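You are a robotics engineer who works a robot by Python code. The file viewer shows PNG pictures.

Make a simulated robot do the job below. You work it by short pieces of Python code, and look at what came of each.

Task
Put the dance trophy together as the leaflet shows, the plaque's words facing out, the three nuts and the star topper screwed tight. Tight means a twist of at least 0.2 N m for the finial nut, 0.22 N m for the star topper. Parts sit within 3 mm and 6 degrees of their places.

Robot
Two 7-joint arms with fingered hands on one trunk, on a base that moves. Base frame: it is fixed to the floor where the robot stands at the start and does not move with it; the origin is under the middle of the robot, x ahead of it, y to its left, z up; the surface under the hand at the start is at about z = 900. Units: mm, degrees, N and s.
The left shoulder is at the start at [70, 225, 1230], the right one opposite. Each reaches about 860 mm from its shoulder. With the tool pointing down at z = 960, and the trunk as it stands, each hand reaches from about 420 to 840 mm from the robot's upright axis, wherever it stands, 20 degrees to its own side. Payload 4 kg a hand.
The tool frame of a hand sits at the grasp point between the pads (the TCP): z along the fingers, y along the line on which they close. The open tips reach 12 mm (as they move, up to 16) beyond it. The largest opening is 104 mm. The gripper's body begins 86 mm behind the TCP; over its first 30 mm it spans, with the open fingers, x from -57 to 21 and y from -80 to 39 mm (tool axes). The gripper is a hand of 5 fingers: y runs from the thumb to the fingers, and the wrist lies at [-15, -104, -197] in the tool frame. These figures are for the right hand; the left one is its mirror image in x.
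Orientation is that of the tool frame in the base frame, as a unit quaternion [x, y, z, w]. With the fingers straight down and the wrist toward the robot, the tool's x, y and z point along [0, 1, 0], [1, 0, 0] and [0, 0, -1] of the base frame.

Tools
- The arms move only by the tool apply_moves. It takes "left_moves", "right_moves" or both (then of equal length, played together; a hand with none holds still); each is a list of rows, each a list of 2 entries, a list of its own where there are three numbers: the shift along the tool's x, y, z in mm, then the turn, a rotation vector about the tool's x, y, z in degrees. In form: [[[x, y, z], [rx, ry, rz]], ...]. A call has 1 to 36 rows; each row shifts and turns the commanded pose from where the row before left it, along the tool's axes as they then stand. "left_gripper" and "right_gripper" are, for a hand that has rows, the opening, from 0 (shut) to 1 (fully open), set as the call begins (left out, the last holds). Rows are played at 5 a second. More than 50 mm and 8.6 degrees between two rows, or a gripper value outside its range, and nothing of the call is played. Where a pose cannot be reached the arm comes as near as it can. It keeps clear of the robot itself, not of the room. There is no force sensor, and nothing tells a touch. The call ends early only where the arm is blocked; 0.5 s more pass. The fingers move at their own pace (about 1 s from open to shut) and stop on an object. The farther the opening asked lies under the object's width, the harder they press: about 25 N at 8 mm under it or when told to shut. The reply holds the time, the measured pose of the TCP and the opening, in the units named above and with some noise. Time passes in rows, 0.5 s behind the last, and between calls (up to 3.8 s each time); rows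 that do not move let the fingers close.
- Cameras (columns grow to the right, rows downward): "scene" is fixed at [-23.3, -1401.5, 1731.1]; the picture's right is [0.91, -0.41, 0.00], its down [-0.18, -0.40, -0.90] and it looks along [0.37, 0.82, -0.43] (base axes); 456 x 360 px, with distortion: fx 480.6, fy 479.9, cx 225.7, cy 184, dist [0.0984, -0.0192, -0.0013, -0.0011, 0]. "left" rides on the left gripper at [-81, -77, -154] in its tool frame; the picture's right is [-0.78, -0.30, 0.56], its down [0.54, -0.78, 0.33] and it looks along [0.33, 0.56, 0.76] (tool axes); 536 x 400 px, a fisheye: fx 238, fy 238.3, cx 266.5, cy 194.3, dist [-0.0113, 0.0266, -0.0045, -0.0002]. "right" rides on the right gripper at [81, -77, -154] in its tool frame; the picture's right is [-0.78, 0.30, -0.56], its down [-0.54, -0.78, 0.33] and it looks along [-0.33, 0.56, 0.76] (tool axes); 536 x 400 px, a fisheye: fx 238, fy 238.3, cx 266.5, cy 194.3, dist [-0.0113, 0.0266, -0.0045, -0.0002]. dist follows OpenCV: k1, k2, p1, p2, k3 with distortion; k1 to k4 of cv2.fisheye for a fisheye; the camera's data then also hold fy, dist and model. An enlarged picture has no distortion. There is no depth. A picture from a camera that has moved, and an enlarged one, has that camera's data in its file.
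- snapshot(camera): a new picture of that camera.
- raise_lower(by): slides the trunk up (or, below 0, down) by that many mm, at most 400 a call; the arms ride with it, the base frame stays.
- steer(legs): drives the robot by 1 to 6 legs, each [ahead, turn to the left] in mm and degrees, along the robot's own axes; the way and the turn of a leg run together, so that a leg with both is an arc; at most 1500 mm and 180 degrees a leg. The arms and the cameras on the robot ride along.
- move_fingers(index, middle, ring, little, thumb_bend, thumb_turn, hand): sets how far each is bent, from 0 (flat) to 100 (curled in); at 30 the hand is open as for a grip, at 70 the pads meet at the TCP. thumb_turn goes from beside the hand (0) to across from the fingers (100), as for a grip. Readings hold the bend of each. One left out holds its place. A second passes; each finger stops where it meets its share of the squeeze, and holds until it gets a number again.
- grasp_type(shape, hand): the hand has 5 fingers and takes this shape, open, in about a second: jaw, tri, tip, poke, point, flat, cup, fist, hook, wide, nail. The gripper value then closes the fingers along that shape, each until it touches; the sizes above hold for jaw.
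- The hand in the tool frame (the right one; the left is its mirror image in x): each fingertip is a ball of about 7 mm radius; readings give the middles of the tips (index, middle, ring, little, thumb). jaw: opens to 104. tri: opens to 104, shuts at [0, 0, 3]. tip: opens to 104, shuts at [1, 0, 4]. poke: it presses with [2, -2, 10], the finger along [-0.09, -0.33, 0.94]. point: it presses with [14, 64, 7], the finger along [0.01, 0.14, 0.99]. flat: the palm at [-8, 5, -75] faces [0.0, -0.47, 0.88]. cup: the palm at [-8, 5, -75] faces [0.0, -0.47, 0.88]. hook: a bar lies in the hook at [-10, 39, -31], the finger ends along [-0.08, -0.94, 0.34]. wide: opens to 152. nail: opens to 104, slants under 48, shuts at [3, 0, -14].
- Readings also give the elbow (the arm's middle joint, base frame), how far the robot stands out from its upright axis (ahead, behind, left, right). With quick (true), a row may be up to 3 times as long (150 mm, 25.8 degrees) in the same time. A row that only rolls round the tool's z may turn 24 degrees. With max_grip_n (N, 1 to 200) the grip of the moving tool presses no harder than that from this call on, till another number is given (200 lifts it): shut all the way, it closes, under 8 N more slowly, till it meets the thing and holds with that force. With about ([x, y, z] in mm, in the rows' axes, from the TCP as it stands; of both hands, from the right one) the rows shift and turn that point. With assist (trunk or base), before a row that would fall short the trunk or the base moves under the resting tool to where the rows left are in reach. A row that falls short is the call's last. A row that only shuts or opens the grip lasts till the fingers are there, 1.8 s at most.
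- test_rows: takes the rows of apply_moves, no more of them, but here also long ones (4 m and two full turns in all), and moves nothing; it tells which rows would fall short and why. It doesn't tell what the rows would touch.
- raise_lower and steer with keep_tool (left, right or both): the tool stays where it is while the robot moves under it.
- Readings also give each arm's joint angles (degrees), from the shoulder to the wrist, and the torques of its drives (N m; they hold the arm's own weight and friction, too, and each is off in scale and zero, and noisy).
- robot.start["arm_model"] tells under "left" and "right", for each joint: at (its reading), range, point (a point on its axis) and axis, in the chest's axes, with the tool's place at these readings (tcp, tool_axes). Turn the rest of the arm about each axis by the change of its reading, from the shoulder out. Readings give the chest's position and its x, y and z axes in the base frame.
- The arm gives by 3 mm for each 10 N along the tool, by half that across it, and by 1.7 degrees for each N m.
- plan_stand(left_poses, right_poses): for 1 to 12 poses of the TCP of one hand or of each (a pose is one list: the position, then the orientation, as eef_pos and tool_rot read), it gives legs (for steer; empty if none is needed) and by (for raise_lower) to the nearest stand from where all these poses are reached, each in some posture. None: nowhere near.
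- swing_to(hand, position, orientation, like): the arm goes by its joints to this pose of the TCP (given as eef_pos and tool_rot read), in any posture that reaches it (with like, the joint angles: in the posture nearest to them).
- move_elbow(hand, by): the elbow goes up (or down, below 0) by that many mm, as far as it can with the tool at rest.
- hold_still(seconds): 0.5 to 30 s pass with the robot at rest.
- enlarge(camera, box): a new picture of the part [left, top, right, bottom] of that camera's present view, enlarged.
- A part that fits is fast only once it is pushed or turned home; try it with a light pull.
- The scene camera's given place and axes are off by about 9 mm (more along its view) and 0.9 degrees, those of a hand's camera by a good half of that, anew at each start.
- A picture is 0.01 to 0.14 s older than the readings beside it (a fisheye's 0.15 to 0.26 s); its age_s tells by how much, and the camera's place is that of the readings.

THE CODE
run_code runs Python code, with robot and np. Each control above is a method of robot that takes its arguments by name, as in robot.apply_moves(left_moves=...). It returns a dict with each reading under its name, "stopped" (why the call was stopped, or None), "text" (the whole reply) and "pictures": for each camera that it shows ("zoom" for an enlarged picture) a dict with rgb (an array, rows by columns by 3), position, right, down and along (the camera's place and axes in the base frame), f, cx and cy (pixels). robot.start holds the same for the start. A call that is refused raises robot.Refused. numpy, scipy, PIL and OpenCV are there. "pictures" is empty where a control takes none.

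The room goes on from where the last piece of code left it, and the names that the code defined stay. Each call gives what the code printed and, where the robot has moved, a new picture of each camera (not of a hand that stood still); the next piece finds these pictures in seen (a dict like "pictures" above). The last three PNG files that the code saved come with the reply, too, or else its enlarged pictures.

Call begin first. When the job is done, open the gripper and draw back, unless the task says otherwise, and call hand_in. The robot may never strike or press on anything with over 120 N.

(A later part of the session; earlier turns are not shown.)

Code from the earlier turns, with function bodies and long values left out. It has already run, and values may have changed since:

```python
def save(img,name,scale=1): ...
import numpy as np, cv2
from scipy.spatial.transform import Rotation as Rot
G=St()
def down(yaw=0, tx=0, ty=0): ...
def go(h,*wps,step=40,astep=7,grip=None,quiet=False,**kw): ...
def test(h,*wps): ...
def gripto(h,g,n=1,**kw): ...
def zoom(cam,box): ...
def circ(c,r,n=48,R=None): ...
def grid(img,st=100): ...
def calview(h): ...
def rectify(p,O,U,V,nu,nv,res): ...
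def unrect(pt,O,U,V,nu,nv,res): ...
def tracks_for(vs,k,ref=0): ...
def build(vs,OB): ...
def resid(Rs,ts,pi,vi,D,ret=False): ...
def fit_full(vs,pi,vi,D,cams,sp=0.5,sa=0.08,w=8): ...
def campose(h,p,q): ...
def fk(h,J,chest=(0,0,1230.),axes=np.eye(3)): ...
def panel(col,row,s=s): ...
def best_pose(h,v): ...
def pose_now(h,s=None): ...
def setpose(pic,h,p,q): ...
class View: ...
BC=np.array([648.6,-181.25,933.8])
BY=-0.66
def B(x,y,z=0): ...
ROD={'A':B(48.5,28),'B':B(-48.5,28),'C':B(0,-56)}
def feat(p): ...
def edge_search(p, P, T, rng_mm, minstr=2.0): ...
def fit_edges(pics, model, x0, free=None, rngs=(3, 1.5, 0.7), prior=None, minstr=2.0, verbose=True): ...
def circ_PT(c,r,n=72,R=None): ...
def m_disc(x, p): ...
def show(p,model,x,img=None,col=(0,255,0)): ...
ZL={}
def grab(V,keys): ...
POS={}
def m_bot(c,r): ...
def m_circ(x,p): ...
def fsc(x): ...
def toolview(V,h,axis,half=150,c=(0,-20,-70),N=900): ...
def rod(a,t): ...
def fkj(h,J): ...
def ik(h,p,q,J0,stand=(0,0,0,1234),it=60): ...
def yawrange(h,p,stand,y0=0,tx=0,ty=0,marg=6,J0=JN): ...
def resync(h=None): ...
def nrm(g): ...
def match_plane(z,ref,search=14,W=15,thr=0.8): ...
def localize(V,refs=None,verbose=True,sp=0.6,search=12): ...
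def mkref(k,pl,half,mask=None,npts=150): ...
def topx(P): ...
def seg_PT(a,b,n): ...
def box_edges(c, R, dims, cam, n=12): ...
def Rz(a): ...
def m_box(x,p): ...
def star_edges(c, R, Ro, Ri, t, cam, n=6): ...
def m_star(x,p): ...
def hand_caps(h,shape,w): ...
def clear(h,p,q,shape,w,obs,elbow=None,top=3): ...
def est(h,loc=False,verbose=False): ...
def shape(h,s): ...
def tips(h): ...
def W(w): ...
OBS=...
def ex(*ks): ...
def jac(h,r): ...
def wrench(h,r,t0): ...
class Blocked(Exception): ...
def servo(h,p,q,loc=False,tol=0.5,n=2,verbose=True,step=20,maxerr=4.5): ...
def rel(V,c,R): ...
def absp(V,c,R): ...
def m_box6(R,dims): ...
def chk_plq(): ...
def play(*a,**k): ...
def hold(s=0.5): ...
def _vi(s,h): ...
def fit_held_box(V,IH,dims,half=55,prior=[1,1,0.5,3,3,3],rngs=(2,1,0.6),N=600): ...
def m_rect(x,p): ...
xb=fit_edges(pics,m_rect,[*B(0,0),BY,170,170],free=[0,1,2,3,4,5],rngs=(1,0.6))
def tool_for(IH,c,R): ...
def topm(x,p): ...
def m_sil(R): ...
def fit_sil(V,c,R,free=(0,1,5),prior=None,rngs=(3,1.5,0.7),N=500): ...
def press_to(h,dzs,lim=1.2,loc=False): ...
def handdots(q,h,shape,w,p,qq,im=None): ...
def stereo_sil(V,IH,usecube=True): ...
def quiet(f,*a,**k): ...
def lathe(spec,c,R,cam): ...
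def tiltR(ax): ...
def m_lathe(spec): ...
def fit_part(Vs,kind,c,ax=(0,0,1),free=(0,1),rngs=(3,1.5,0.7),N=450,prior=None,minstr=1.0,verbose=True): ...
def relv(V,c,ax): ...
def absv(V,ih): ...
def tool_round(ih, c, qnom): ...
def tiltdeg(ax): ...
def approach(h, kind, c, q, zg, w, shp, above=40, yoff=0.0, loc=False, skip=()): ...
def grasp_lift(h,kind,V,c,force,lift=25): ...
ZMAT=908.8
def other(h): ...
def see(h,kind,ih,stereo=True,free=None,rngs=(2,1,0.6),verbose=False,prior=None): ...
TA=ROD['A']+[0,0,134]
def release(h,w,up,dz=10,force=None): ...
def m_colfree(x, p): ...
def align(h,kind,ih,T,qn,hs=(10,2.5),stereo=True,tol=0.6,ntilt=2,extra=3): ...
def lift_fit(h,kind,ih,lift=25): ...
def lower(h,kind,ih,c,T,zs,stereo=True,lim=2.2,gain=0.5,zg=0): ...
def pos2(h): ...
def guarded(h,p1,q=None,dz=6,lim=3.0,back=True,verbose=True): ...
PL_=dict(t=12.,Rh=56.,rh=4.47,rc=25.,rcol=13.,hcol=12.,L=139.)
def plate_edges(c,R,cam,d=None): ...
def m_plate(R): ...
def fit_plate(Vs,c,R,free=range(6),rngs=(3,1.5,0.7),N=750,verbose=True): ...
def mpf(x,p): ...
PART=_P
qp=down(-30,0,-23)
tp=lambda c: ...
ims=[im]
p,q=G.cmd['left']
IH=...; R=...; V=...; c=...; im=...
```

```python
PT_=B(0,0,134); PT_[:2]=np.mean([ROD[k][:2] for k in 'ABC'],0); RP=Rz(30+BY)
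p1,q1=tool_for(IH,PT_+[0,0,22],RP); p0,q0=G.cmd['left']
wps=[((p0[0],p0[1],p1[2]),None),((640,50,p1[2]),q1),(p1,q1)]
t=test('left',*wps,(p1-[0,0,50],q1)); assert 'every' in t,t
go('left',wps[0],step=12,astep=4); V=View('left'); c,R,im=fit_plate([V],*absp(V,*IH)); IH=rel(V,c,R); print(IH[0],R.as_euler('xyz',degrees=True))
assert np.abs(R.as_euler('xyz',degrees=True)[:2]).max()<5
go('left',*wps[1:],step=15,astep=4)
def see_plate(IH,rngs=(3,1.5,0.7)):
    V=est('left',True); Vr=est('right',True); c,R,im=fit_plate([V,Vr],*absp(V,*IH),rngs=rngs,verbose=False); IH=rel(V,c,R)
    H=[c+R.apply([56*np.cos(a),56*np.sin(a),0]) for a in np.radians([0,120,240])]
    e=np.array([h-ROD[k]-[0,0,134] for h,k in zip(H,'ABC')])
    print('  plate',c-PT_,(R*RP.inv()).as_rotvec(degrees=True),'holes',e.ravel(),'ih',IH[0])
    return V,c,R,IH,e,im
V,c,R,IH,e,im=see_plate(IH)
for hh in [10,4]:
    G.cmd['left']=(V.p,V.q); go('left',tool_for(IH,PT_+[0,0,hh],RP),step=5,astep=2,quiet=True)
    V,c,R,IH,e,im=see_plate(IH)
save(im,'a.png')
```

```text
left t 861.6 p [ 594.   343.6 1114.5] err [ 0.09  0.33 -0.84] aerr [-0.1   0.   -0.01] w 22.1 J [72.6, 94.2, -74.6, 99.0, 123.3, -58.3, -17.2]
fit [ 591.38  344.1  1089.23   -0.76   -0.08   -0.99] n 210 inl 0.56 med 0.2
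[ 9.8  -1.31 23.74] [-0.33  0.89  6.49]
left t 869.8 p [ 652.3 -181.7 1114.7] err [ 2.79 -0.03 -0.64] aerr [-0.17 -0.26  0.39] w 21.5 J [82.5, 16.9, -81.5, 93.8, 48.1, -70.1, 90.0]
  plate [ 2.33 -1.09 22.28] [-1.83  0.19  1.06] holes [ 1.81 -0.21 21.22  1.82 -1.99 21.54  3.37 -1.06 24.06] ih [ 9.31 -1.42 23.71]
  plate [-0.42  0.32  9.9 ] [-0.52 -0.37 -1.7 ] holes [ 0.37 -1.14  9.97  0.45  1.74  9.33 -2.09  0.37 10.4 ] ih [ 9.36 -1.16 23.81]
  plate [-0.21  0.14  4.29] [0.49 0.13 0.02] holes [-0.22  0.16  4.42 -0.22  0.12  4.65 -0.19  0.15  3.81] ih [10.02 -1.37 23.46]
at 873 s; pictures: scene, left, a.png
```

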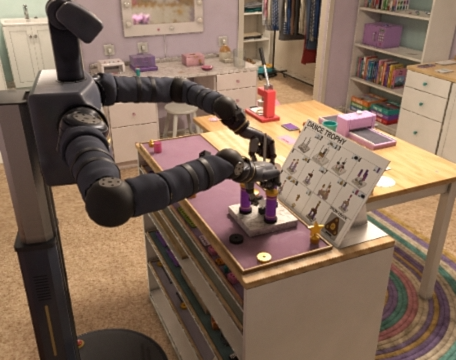

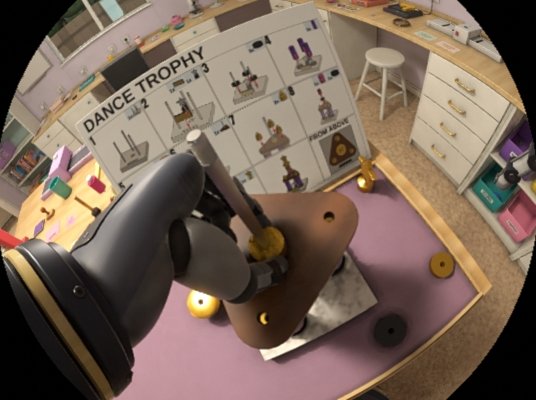

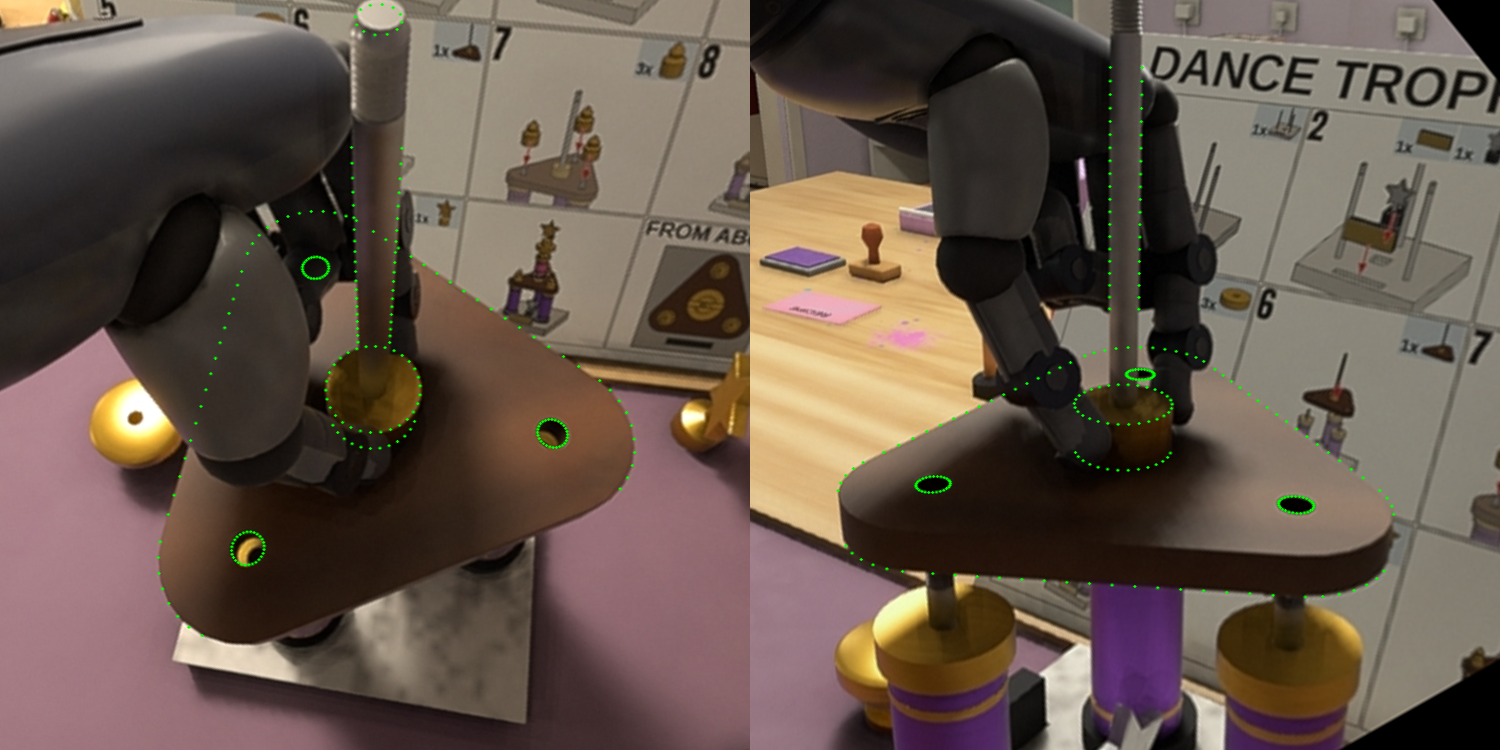

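```python
p,q=G.cmd['left']; off=p[2]-(PT_[2]+4)
for z in [1.2,-1.5,-4,-7,-12,-18,-23,-26,-27.5]:
    d=(PT_-c)[:2]*0.4; ya=(R*RP.inv()).as_rotvec(degrees=True)[2]
    p=np.array([p[0]+d[0],p[1]+d[1],PT_[2]+z+off])
    if z>-2: q=Rz(-0.4*ya)*q
    go('left',(p,q),step=3,quiet=True); print(z,end='')
    V,c,R,IH,e,im=see_plate(IH,(2,1,0.6))
    if e[:,2].max()-z>2.5: print('resistance'); break
    if z>0 and np.linalg.norm(e[:,:2],axis=1).max()>1.5: print('off'); break
save(im,'a.png')
```

```text
1.2  plate [-0.43  1.31  1.5 ] [ 0.56 -0.04  0.06] holes [-0.47  1.36  1.8  -0.46  1.25  1.74 -0.37  1.31  0.95] ih [10.1  -1.41 23.4 ]
-1.5  plate [-0.46  0.   -1.36] [ 0.5  -0.01 -0.01] holes [-0.45 -0.01 -1.12 -0.45  0.01 -1.12 -0.47  0.   -1.85] ih [10.08 -1.33 23.43]
-4  plate [ 0.85  0.24 -2.93] [ 0.47  0.05 -0.06] holes [ 0.87  0.18 -2.75  0.88  0.29 -2.65  0.79  0.24 -3.38] ih [10.06 -1.28 23.44]
-7  plate [-0.39 -0.22 -5.86] [ 0.55 -0.1  -0.11] holes [-0.34 -0.32 -5.51 -0.33 -0.12 -5.67 -0.5  -0.21 -6.4 ] ih [10.12 -1.26 23.43]
-12  plate [ -0.28  -0.53 -11.26] [ 0.34  0.19 -0.1 ] holes [ -0.23  -0.61 -11.26  -0.22  -0.44 -10.93  -0.38  -0.52 -11.59] ih [ 9.71 -1.48 23.29]
-18  plate [ -0.16   0.5  -17.17] [0.26 0.31 0.12] holes [ -0.22   0.61 -17.32  -0.21   0.4  -16.78  -0.04   0.5  -17.42] ih [ 9.43 -1.61 23.18]
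-23  plate [  0.54   0.35 -22.14] [ 0.54 -0.2  -0.31] holes [  0.68   0.09 -21.71   0.69   0.61 -22.04   0.24   0.36 -22.67] ih [10.04 -1.26 23.51]
-26  plate [ -0.42   0.02 -24.62] [ 0.14 -0.19 -0.31] holes [ -0.28  -0.25 -24.4   -0.26   0.28 -24.71  -0.73   0.02 -24.76] ih [ 9.44 -1.96 23.33]
-27.5  plate [ -0.46  -0.51 -26.57] [-0.15  0.16  0.75] holes [ -0.82   0.13 -26.78  -0.82  -1.14 -26.51   0.28  -0.51 -26.43] ih [ 9.44 -1.94 23.55]
at 884 s; pictures: scene, left, a.png
```

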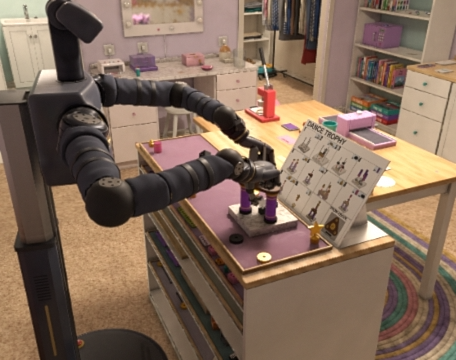

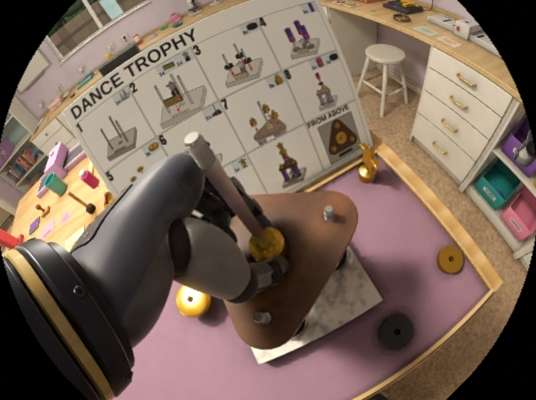

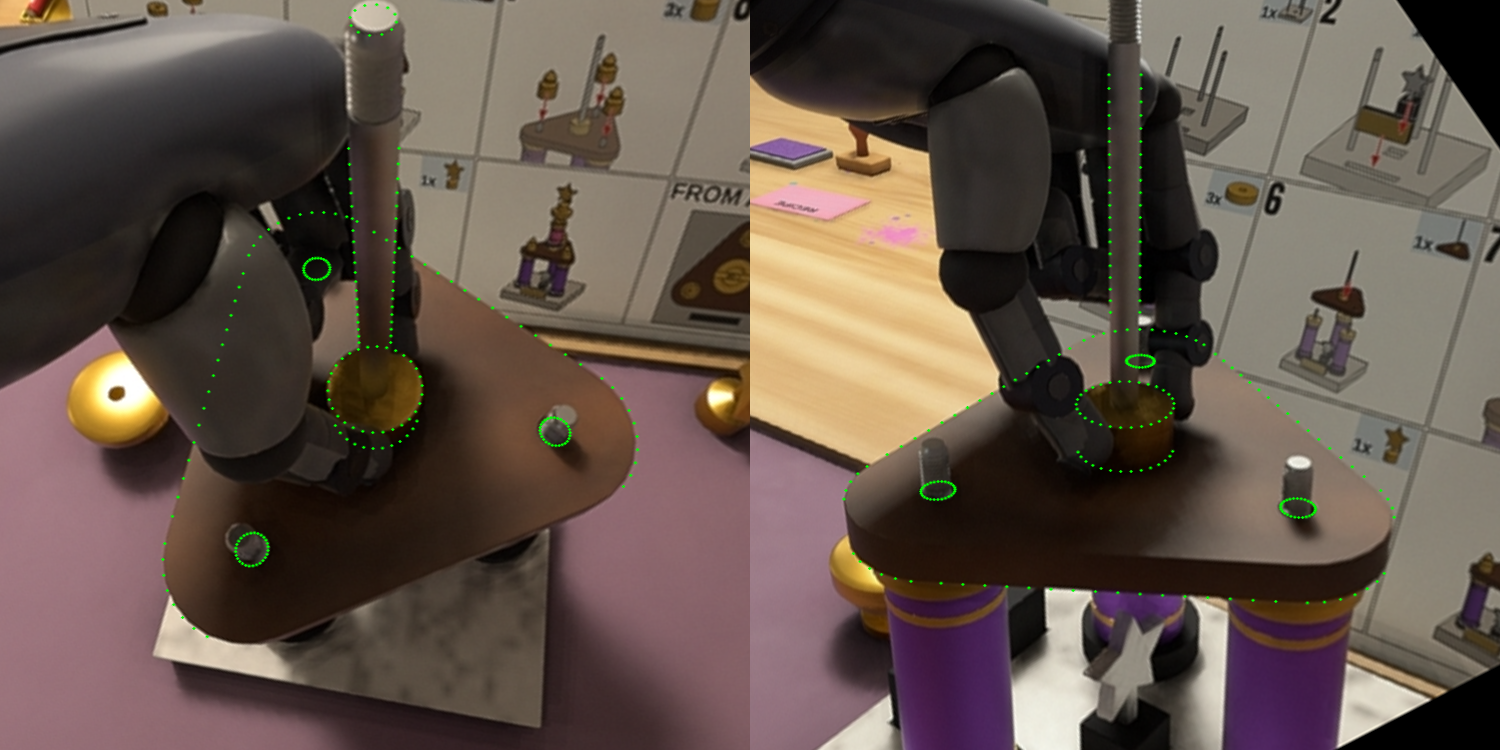

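```python
release('left',41,60)
p,q=G.cmd['left']; go('left',(p+[10,70,10],q),((640,20,1150),down(-15)),step=20)
V=est('left',True); Vr=est('right',True); c,R,im=fit_plate([V,Vr],PT_-[0,0,27],RP); print(c-PT_,(R*RP.inv()).as_rotvec(degrees=True)); PLC=c.copy()
save(im,'a.png')
OBS.pop('plate'); OBS['prod']=(c[0],c[1],4,c[2]+141); OBS['pcol']=(c[0],c[1],14,c[2]+26); OBS['pl']=(c[0],c[1],81,c[2]+12)
go('left',((600,150,1060),down(0,-25,0))); V=View('left'); a=V.look([726,192.4,925],24,700)
go('left',((620,150,1000),down(20,-20,0))); V=View('left'); b=V.look([726,192.4,925],24,700)
Vs=View('scene'); c_=Vs.look([493.6,62.8,925],24,700)
save(np.hstack([grid(a['rgb']),grid(b['rgb']),grid(c_['rgb'])]),'b.png')
```

```text
left w 40.9 tips [[0.2, 27.1, 4.4], [8.5, -4.2, -47.1], [25.0, -7.4, -54.5], [36.2, -7.7, -62.1], [-0.7, -28.8, 2.5]] bend [54.0, 93.0, 95.0, 96.0, 54.0, 100.0]
  lag,F [(1.2, 1.7), (0.6, 0.5), (-0.3, 0.1)]
  lag,F [(-0.1, -1.1), (-0.5, 0.5), (-0.6, 0.1)]
left t 892.3 p [ 640.3   21.  1152.9] err [0.3 1.  2.9] aerr [ 0.07 -0.09 -0.21] w 40.9 J [92.6, 41.3, -83.1, 112.9, 61.0, -82.4, 67.2]
fit [ 648.2  -181.49 1040.45   -0.03    0.12    0.7 ] n 497 inl 0.41 med 0.324
[ -0.4   -0.24 -27.35] [-0.03  0.12  0.7 ]
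left t 894.2 p [ 600.1  150.3 1061.7] err [0.1 0.3 1.7] aerr [ 0.1  -0.07 -0.06] w 41.0 J [74.1, 65.1, -97.5, 139.9, 6.1, -83.2, 96.1]
left t 895.8 p [ 618.   151.2 1002.3] err [-2.   1.2  2.3] aerr [0.11 0.01 0.02] w 41.0 J [68.4, 50.8, -96.1, 127.1, 11.4, -100.6, 108.6]
at 896 s; pictures: scene, left, a.png
```

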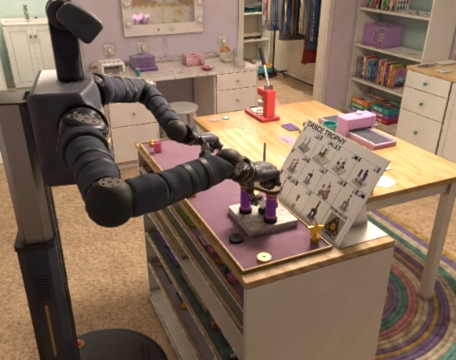

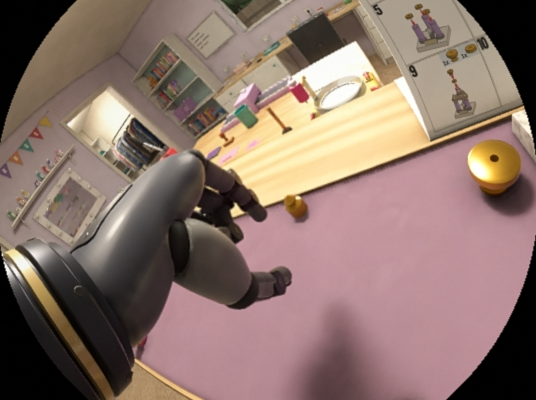

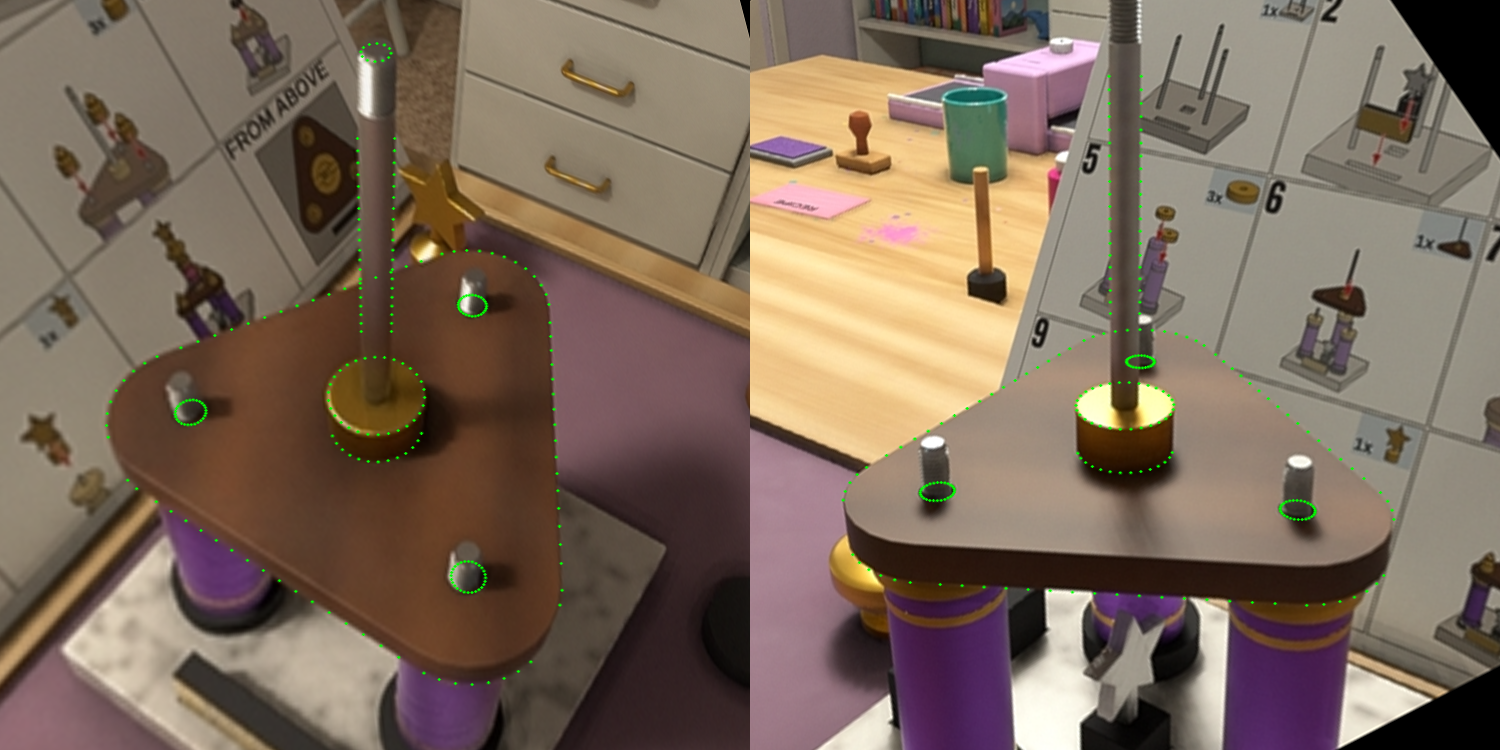

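View /workdir/runs/start0/b.png

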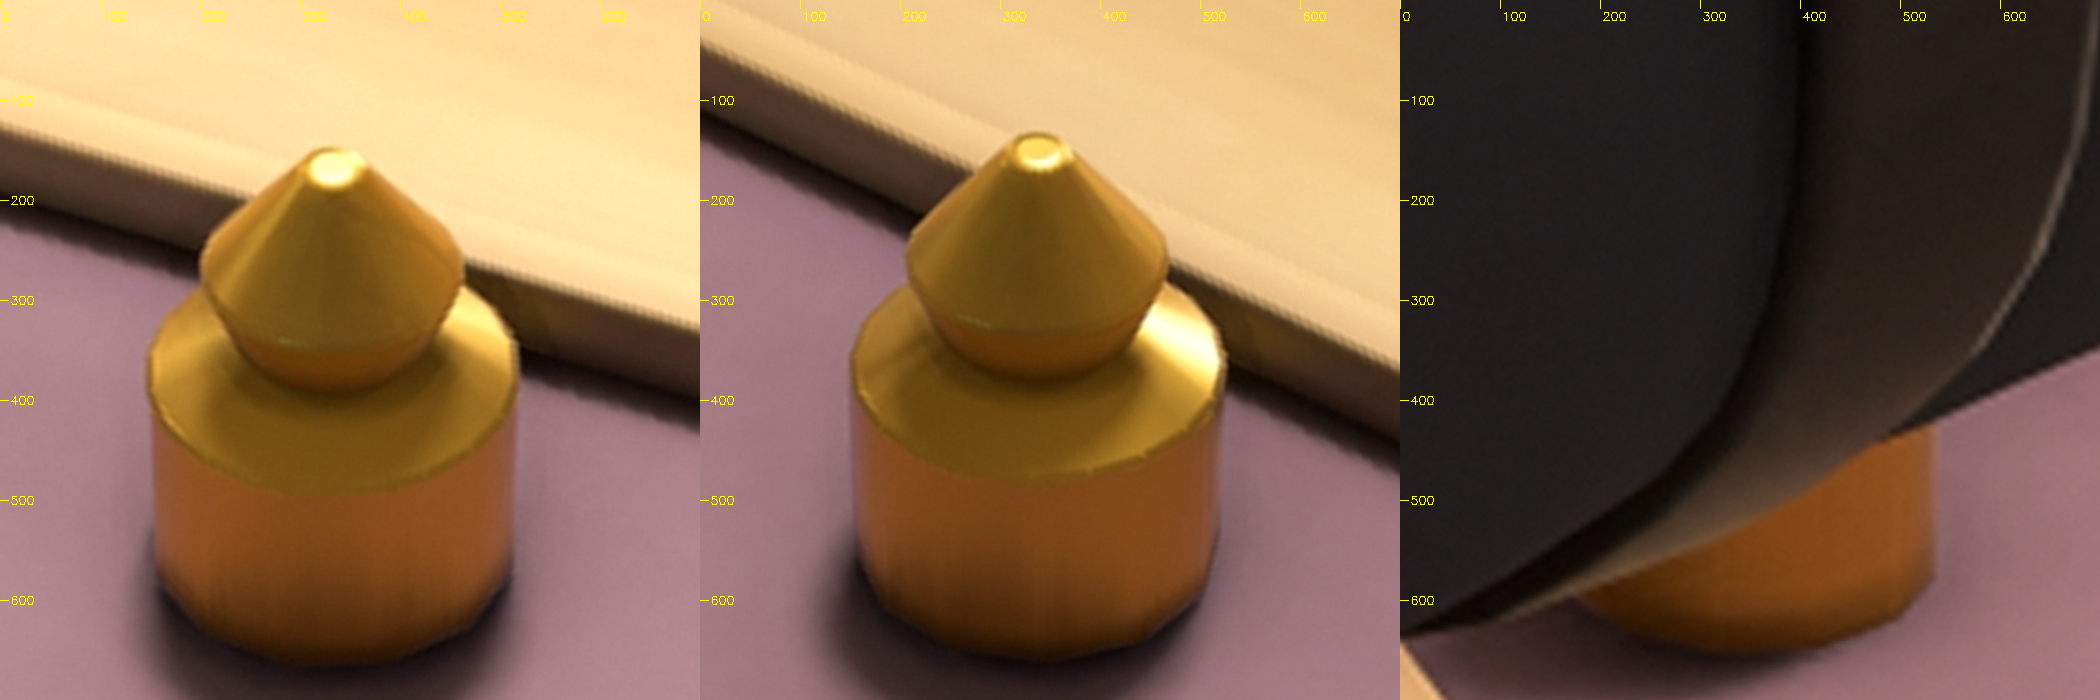

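```python
def m_nutfree(x,p): # cx,cy,r,h,rb,zb,zt
    return lathe(dict(circ=[(x[2],0,'bot',48),(x[2],x[3],'mid',48),(x[4],x[5],'bot',36),(1.9,x[6],'top',12)],sil=[(x[2],1,x[3]-1,8)]),[x[0],x[1],ZMAT],Rot.identity(),p['position'])
x=fit_edges([a['src'],b['src']]+ZL['n3'],m_nutfree,[726,193.3,12.6,16,9,25,35],rngs=(2,1,0.6))
save(np.hstack([show(q,m_nutfree,x) for q in [a,b]]),'a.png')
POS['n3']=x
ZPL=PLC[2]+12
o2={k:OBS[k] for k in ['prod','pcol','leaf','leaf2','leaf3']}
stand=(79.5,-0.4,-10.1,1294)
for k in 'ABC':
    for h in ['left','right']:
        ok=[y for y in range(-180,181,5) if min(clear(h,np.array([*ROD[k][:2],ZPL+z]),down(y),'tri',w,o2,top=1)[0][0] for z in [12,27] for w in [24,38])>5]
        runs=[]; 
        for y in ok:
            if runs and y-runs[-1][1]==5: runs[-1][1]=y
            else: runs.append([y,y])
        print(k,h,runs)
```

```text
fit [724.83 192.54  12.91  15.73   8.9   24.64  33.62] n 358 inl 0.52 med 0.24
A left [[-110, 0]]
A right [[60, 170]]
B left [[10, 115]]
B right [[-180, -75], [180, 180]]
C left [[-180, -120], [130, 180]]
C right [[-60, 45]]
at 896 s; pictures: a.png
```

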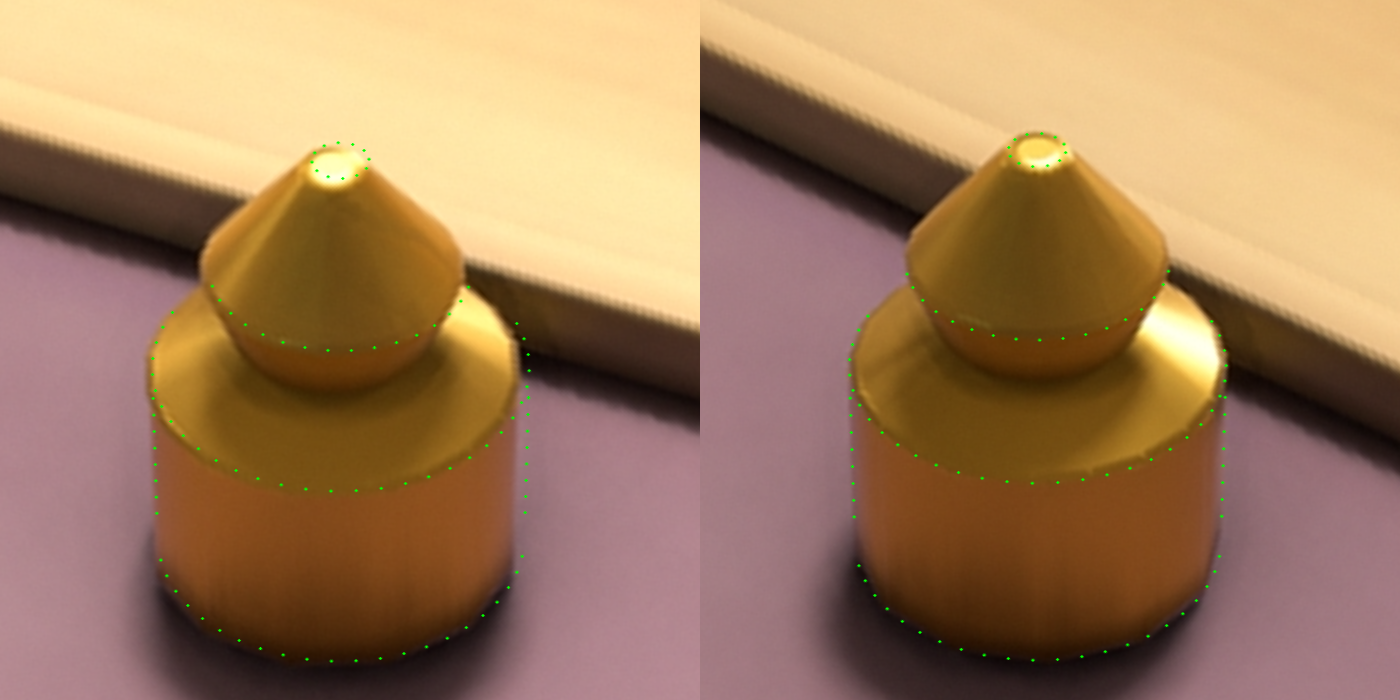

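```python
PART['nut']=dict(h=34,circ=[(12.8,0,'bot',48),(12.8,15.9,'mid',48),(8.85,24.9,'bot',36),(1.9,34,'top',12)],sil=[(12.9,1,15,8)],r=13,rg=9)
OBSR=((690,-440,1130),down(45,-10,0)); t=test('right',OBSR); print(t); print(clear('right',np.array(OBSR[0]),OBSR[1],'tip',55,OBS))
go('right',OBSR); Vr=est('right',True,True)
go('left',((640,170,1060),down(-10)))
shape('left','tri')
qp=down(-70); c2=np.array([725.3,192.6,ZMAT])
print(clear('left',c2+[0,0,12.5],qp,'tri',44,ex('n3','mat')))
go('left',(c2+[0,0,100],qp),(c2+[0,0,65],qp,20),grip=W(44))
V,c=approach('left','nut',c2,qp,8.8,44,'tri',yoff=-1.5,above=50)
```

```text
every row is in reach
right fingertips at the last pose, as now bent (base frame): [[712.0, -417.0, 1131.0], [686.0, -457.0, 1174.0], [694.0, -471.0, 1182.0], [699.0, -481.0, 1188.0], [663.0, -466.0, 1119.0]]
[(110.1, 'leaf2', 1), (130.2, 'leaf3', 9), (144.9, 'top', 2)]
right t 897.8 p [ 686.2 -441.1 1129.9] err [-3.8 -1.1 -0.1] aerr [ 0.55 -0.04 -0.22] w 55.0 J [80.9, 48.7, -70.0, 56.2, 115.0, -67.3, -54.3]
loc right [60, 120, 110] corr [ 0.66  0.02 -0.32 -0.01  0.03  0.05] res 0.036
left t 900.0 p [ 641.7  171.8 1063. ] err [1.7 1.8 3. ] aerr [ 0.29 -0.35  0.02] w 41.0 J [81.9, 66.3, -87.9, 120.3, 52.1, -66.9, 61.7]
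[(6.1, 'rimF', 4), (128.8, 'leaf', 0), (143.6, 'leaf2', 3)]
left t 903.5 p [726.2 194.7 976.4] err [0.9 2.1 2.6] aerr [ 0.28  0.4  -0.3 ] w 44.0 J [71.6, 54.2, -83.0, 73.0, 111.5, -53.9, -53.6]
fit [724.46 192.43 908.8    0.     0.  ] n 96 inl 0.68 med 0.176
  lag,F [(-0.9, -0.7), (0.3, 0.9)]
fit [724.86 192.57 908.8    0.     0.  ] n 96 inl 0.64 med 0.193
  lag,F [(1.4, 0.0), (0.2, -0.3), (0.5, 0.7), (-0.5, 0.9), (0.2, 1.9), (-0.1, 0.3), (-0.1, -4.0)]
fit [723.78 192.52 908.8    0.     0.  ] n 96 inl 0.74 med 0.126
grasp point in tool [-0.19 -1.71  3.34]
left w 44.4 tips [[-7.8, 29.7, 3.5], [9.2, 28.6, 4.1], [25.0, -7.4, -54.5], [35.9, -8.5, -61.2], [0.0, -30.2, 3.2]] bend [53.0, 53.0, 95.0, 96.0, 52.0, 100.0]
at 915 s; pictures: scene, right, left, a.png
```

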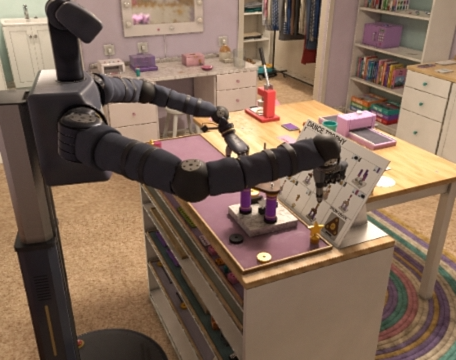

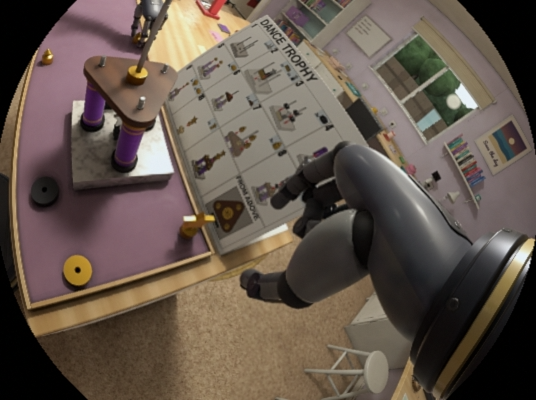

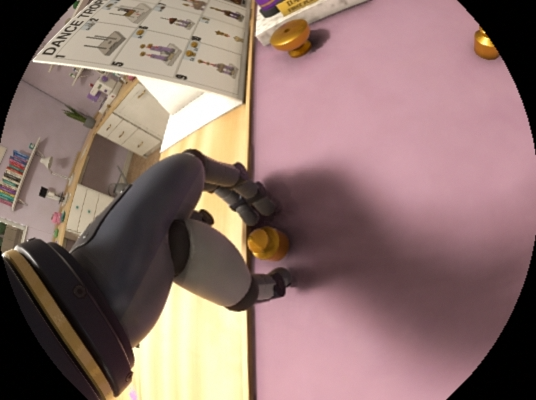

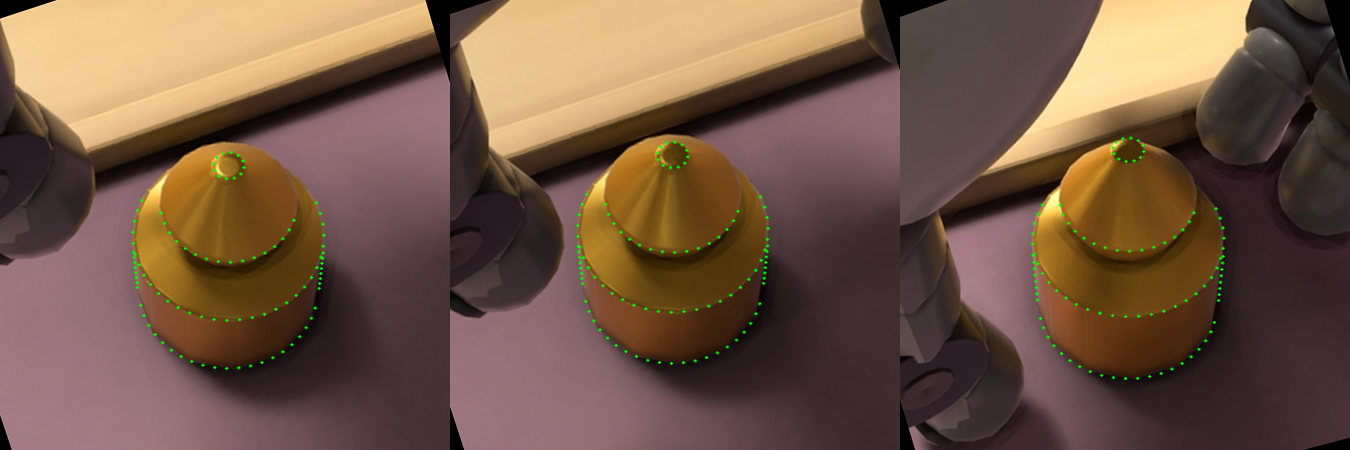

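```python
ih=grasp_lift('left','nut',V,c,12); OBS.pop('n3')
qq=down(-12); p,q=tool_round(ih,TA+[0,0,15],qq); p0,q0=G.cmd['left']
wps=[((p0[0],p0[1],p[2]),None),((697,-40,p[2]),q),(p,q)]
t=test('left',*wps,(p-[0,0,20],q),(p-[0,0,20],down(-60)),(p-[0,0,20],down(-100))); print(t)
print(clear('left',p,q,'tri',26,o2))
go('left',*wps,step=20)
ih,c,ax=align('left','nut',ih,TA,qq,hs=(8,2))
```

```text
left w 15.1 tips [[-8.9, 13.6, 3.2], [9.0, 11.9, 3.6], [23.8, -6.3, -64.2], [35.9, -6.7, -70.0], [0.2, -19.0, 3.2]] bend [64.0, 66.0, 100.0, 100.0, 62.0, 100.0]
left w 13.9 tips [[-8.6, 14.2, 4.8], [9.0, 11.9, 3.6], [25.5, -3.6, -66.5], [37.3, -5.7, -70.8], [0.2, -19.0, 3.2]] bend [63.0, 66.0, 100.0, 100.0, 62.0, 100.0]
fit [723.87 192.42 932.57   1.39  -2.28] n 93 inl 0.71 med 0.096
in hand [-1.47 -1.57 12.13] tilt [-2.28 -1.39]
every row is in reach
left fingertips at the last pose, as now bent (base frame): [[689.0, -165.0, 1068.0], [707.0, -166.0, 1069.0], [726.0, -153.0, 1139.0], [738.0, -153.0, 1144.0], [704.0, -134.0, 1070.0]]
[(17.7, 'prod', 12), (31.9, 'pcol', 14), (81.8, 'leaf2', 4)]
left t 924.6 p [ 700.4 -154.2 1093. ] err [ 1.15 -1.96 -1.88] aerr [ 0.07  0.11 -0.18] w 13.3 J [90.9, 10.0, -92.8, 78.2, 56.6, -72.3, 73.0]
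  at [ 1.96 -2.26 11.81] [1.33 2.36] ih [-0.91 -0.9  13.54]
  at [-0.52  1.62  7.92] [0.55 0.01] ih [-0.97 -1.02 13.55]
  at [ 0.03 -0.27  1.86] [-0.94  0.11] ih [-1.19 -0.86 13.39]
at 927 s; pictures: scene, left, a.png
```

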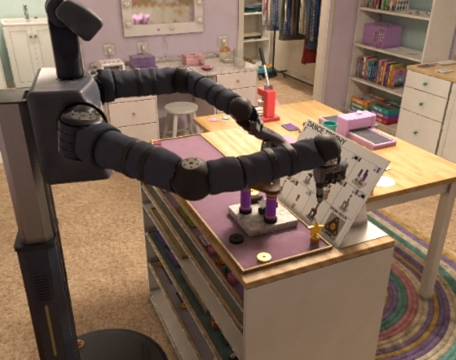

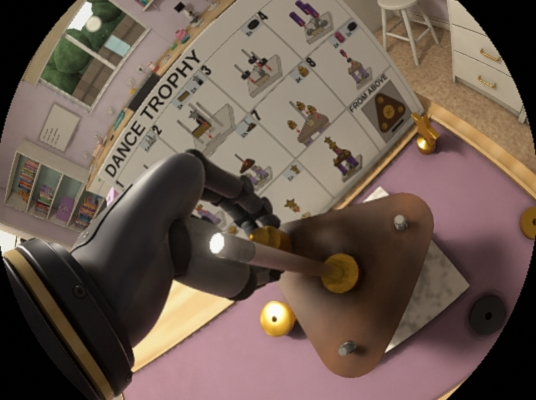

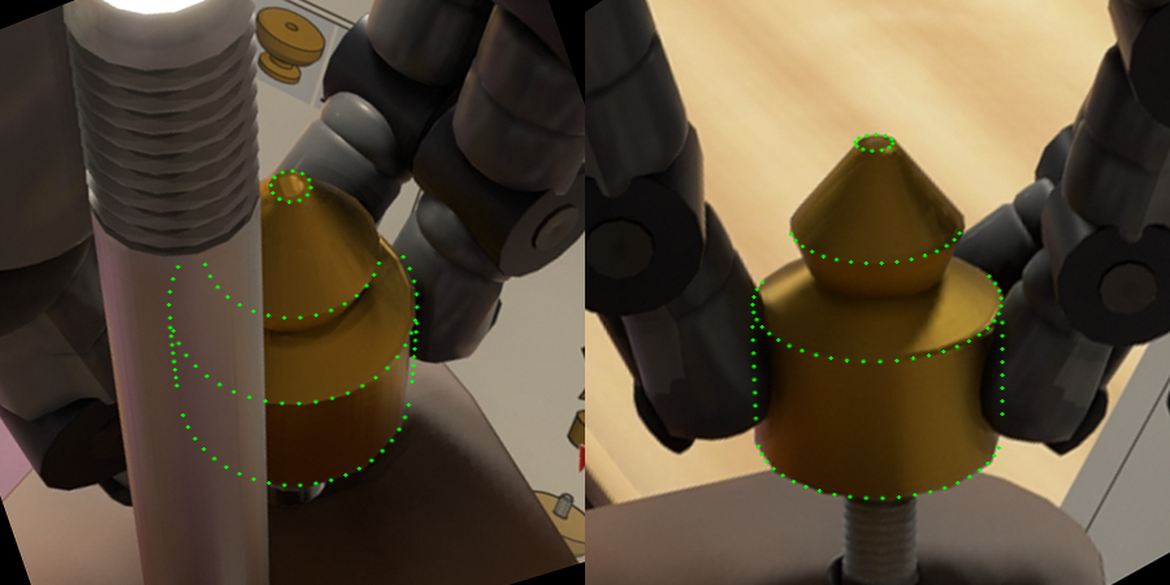

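```python
ih,c,ax,ok=lower('left','nut',ih,c,TA,[0,-1.5,-3,-4.5,-6,-7.5,-9,-10.5,-12,-13.5,-15],zg=9,lim=1.6)
```

```text
z 0 part [0.41 0.34 0.62] tilt [-1.08 -1.91] lag 0.6 grip xy [0.48 0.34] slip [-0.33 -0.17 -0.39]
  z -1.5 part [-0.47 -0.28 -1.27] tilt [-0.89 -2.24] lag 0.2 grip xy [-0.35 -0.46] slip [-0.22 -0.21 -0.28]
  z -3 part [ 0.59  0.66 -3.19] tilt [-0.61 -0.46] lag -0.2 grip xy [0.31 0.27] slip [ 0.36  0.12 -0.  ]
  z -4.5 part [ 0.15 -0.57 -4.62] tilt [-0.48 -0.62] lag -0.1 grip xy [ 0.48 -0.5 ] slip [-0.24 -0.36 -0.04]
  z -6 part [-0.42 -0.48 -5.78] tilt [-0.48 -0.63] lag 0.2 grip xy [-0.08 -0.26] slip [-0.39 -0.33 -0.24]
  z -7.5 part [-0.16 -0.46 -8.01] tilt [ 2.98 -2.61] lag -0.5 grip xy [0.76 1.  ] slip [-1.93 -0.08  0.54]
  z -9 part [-0.31  0.11 -9.13] tilt [ 4.01 -3.06] lag -0.1 grip xy [0.58 1.23] slip [-1.63  0.06  0.62]
  z -10.5 part [  0.38  -0.02 -10.53] tilt [-0.18  0.04] lag -0.0 grip xy [0.87 1.35] slip [-1.46 -0.26  0.72]
  z -12 part [  0.35  -0.06 -10.41] tilt [-0.63  0.07] lag 1.6 grip xy [1.   1.14] slip [-1.32 -0.5   0.31]
  z -13.5 part [  0.29  -0.06 -10.46] tilt [-0.68  0.06] lag 3.0 grip xy [0.89 0.94] slip [-1.11 -0.49  0.09]
  resistance
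at 938 s; pictures: scene, left, a.png
```

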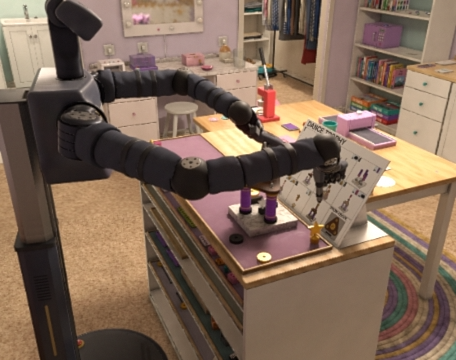

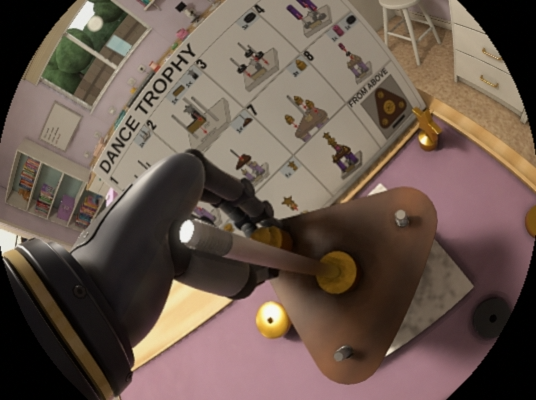

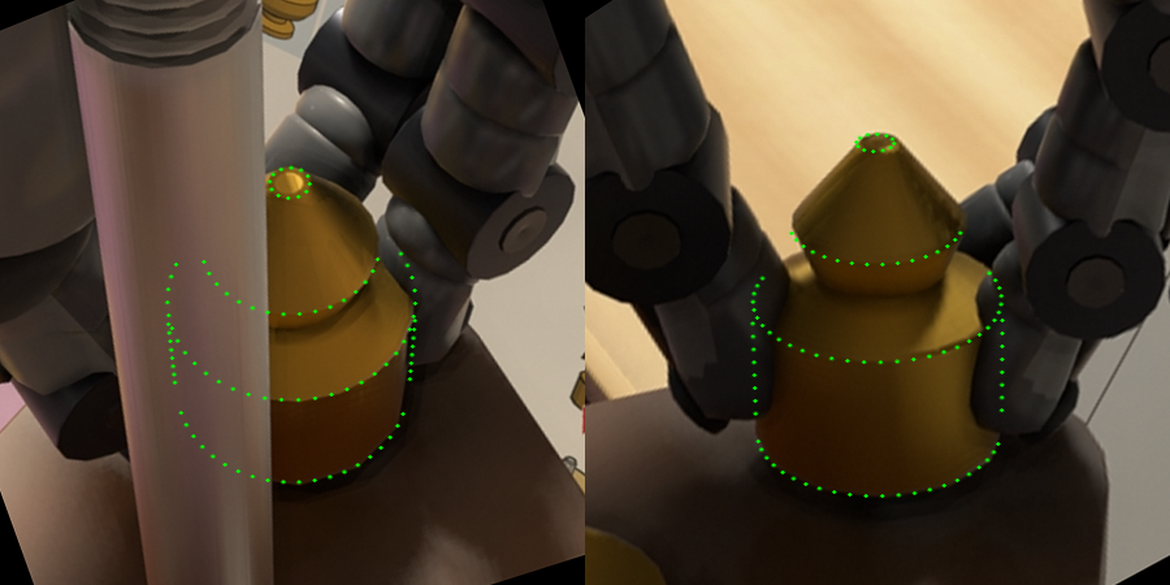

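```python
src14=r'''
def yaw_of(q): 
    v=q.apply([0,1,0]); return float(np.degrees(np.arctan2(v[1],v[0])))
def arc(h,axis,dyaw,dz=0,astep=6,**kw):
    p,q=G.cmd[h]; n=int(max(1,np.ceil(abs(dyaw)/astep))); o=np.array([axis[0],axis[1],0.]); wps=[]
    for i in range(1,n+1):
        Rr=Rz(dyaw*i/n); wps.append((o+Rr.apply(p-o)+[0,0,dz*i/n],Rr*q))
    return go(h,*wps,astep=8.5,quiet=True,**kw)
def nutz(V,T,z,kind='nut'):
    c,ax,im=fit_part(V,kind,T+[0,0,z],free=[2],rngs=(1.5,0.8,0.5),verbose=False); return c[2]-T[2],im
'''
open('/workdir/screw.py','w').write(src14); exec(src14)
p,q=G.cmd['left']; go('left',(p+[-0.5,-0.5,1.3],q),quiet=True); hold(0.5)
Vr=est('right',True); z,im0=nutz([Vr],TA,-10.5); print('start',z,yaw_of(q)); ims=[im0]
for i in range(3):
    arc('left',ROD['A'],-29,dz=-0.1)
    V,c,ax,im,Vs=see('left','nut',ih); ih=relv(V,c,ax); z,im1=nutz([Vs[1]],TA,z); ims.append(im1)
    print(round(yaw_of(V.q),1),'aim',round(yaw_of(G.cmd['left'][1]),1),'z',round(z,2),c-TA,tiltdeg(ax),'ih',ih[0],'dp',V.p-G.cmd['left'][0]); tips('left')
save(np.hstack(ims),'a.png'); save(im,'b.png')
```

```text
start -10.44247142861559 -11.922407983674438
-40.7 aim -40.9 z -10.45 [ -0.05   0.01 -10.54] [-0.42  0.04] ih [-2.55 -1.02 13.64] dp [4.56 2.37 2.04]
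left w 9.5 tips [[-7.8, 11.0, 4.8], [9.2, 10.0, 3.6], [25.5, -3.6, -66.5], [37.3, -5.7, -70.8], [-0.7, -14.9, 3.2]] bend [66.0, 68.0, 100.0, 100.0, 64.0, 100.0]
-69.9 aim -69.9 z -10.62 [  0.13   0.14 -10.77] [-0.45  0.15] ih [-2.31 -0.41 13.82] dp [4.81 0.44 2.07]
left w 11.4 tips [[-7.8, 11.5, 3.6], [9.1, 11.0, 4.0], [25.5, -3.6, -66.5], [37.3, -5.7, -70.8], [-0.4, -14.0, 2.7]] bend [66.0, 67.0, 100.0, 100.0, 64.0, 100.0]
-98.9 aim -98.9 z -10.84 [  0.26   0.32 -11.14] [-0.44 -0.33] ih [-1.49 -0.63 13.96] dp [ 3.7  -1.71  1.93]
left w 10.6 tips [[-7.8, 11.5, 3.6], [8.9, 10.8, 5.0], [25.5, -3.6, -66.5], [37.3, -5.7, -70.8], [-0.1, -14.1, 1.7]] bend [66.0, 66.0, 100.0, 100.0, 64.0, 100.0]
at 945 s; pictures: scene, left, a.png, b.png
```

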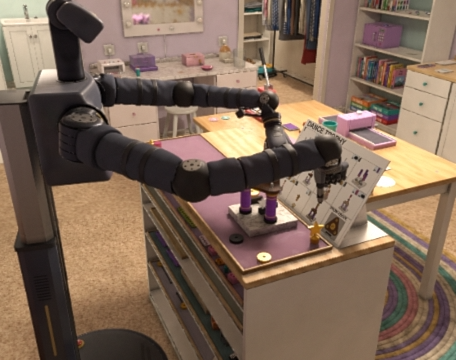

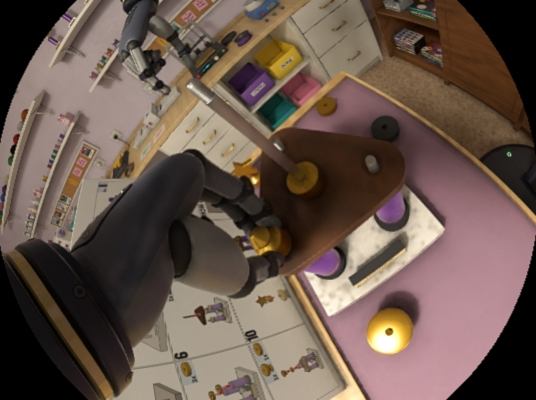

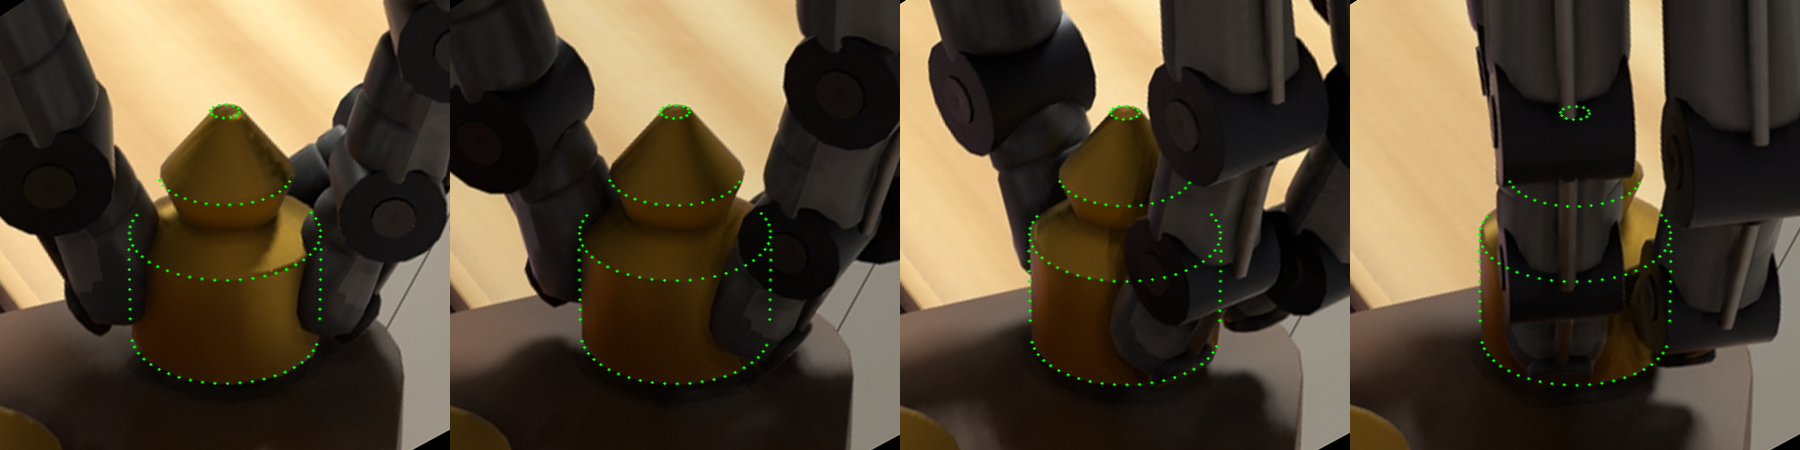

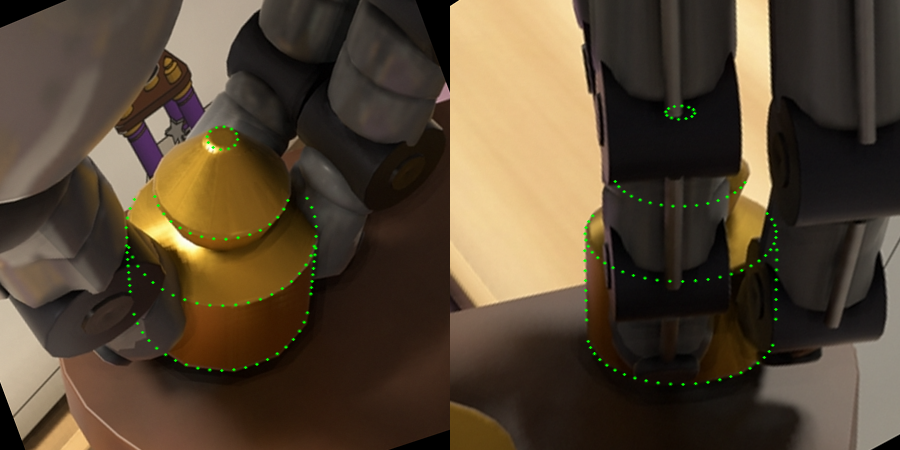

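```python
V=est('left',True); p_before=V.p.copy()
gripto('left',W(40),5); V=est('left',True,True); tips('left'); print('spring back',V.p-p_before,'dp',V.p-G.cmd['left'][0])
Vr=est('right',True,True)
c,ax,im=fit_part([V,Vr],'nut',TA+[0,0,-11],free=range(5),rngs=(1.5,0.8,0.5)); print(c-TA,tiltdeg(ax))
pics=[V.zoom(BC,125),Vr.zoom(BC,125)]
xb2=fit_edges(pics,m_rect,xb,free=[0,1,3],rngs=(2,1,0.6))
save(im,'a.png',1.5)
```

```text
loc left [14, 75, 12] corr [ 1.38 -0.03  0.31  0.   -0.04  0.01] res 0.033
left w 41.4 tips [[-9.0, 27.6, 4.2], [8.9, 28.2, 4.2], [24.5, -6.8, -55.5], [35.5, -7.5, -62.0], [0.1, -28.0, 2.0]] bend [55.0, 54.0, 95.0, 96.0, 53.0, 100.0]
spring back [-2.24  1.99 -1.31] dp [1.47 0.27 0.62]
loc right [60, 120, 110] corr [ 0.41 -0.63  0.03 -0.    0.07  0.06] res 0.067
fit [ 697.71 -153.46 1056.97    0.63   -0.83] n 178 inl 0.75 med 0.143
[  0.29   0.35 -10.83] [-0.83 -0.63]
fit [ 648.66 -181.21  933.26   -0.66  169.98  170.03] n 76 inl 0.58 med 0.188
at 947 s; pictures: scene, left, a.png
```

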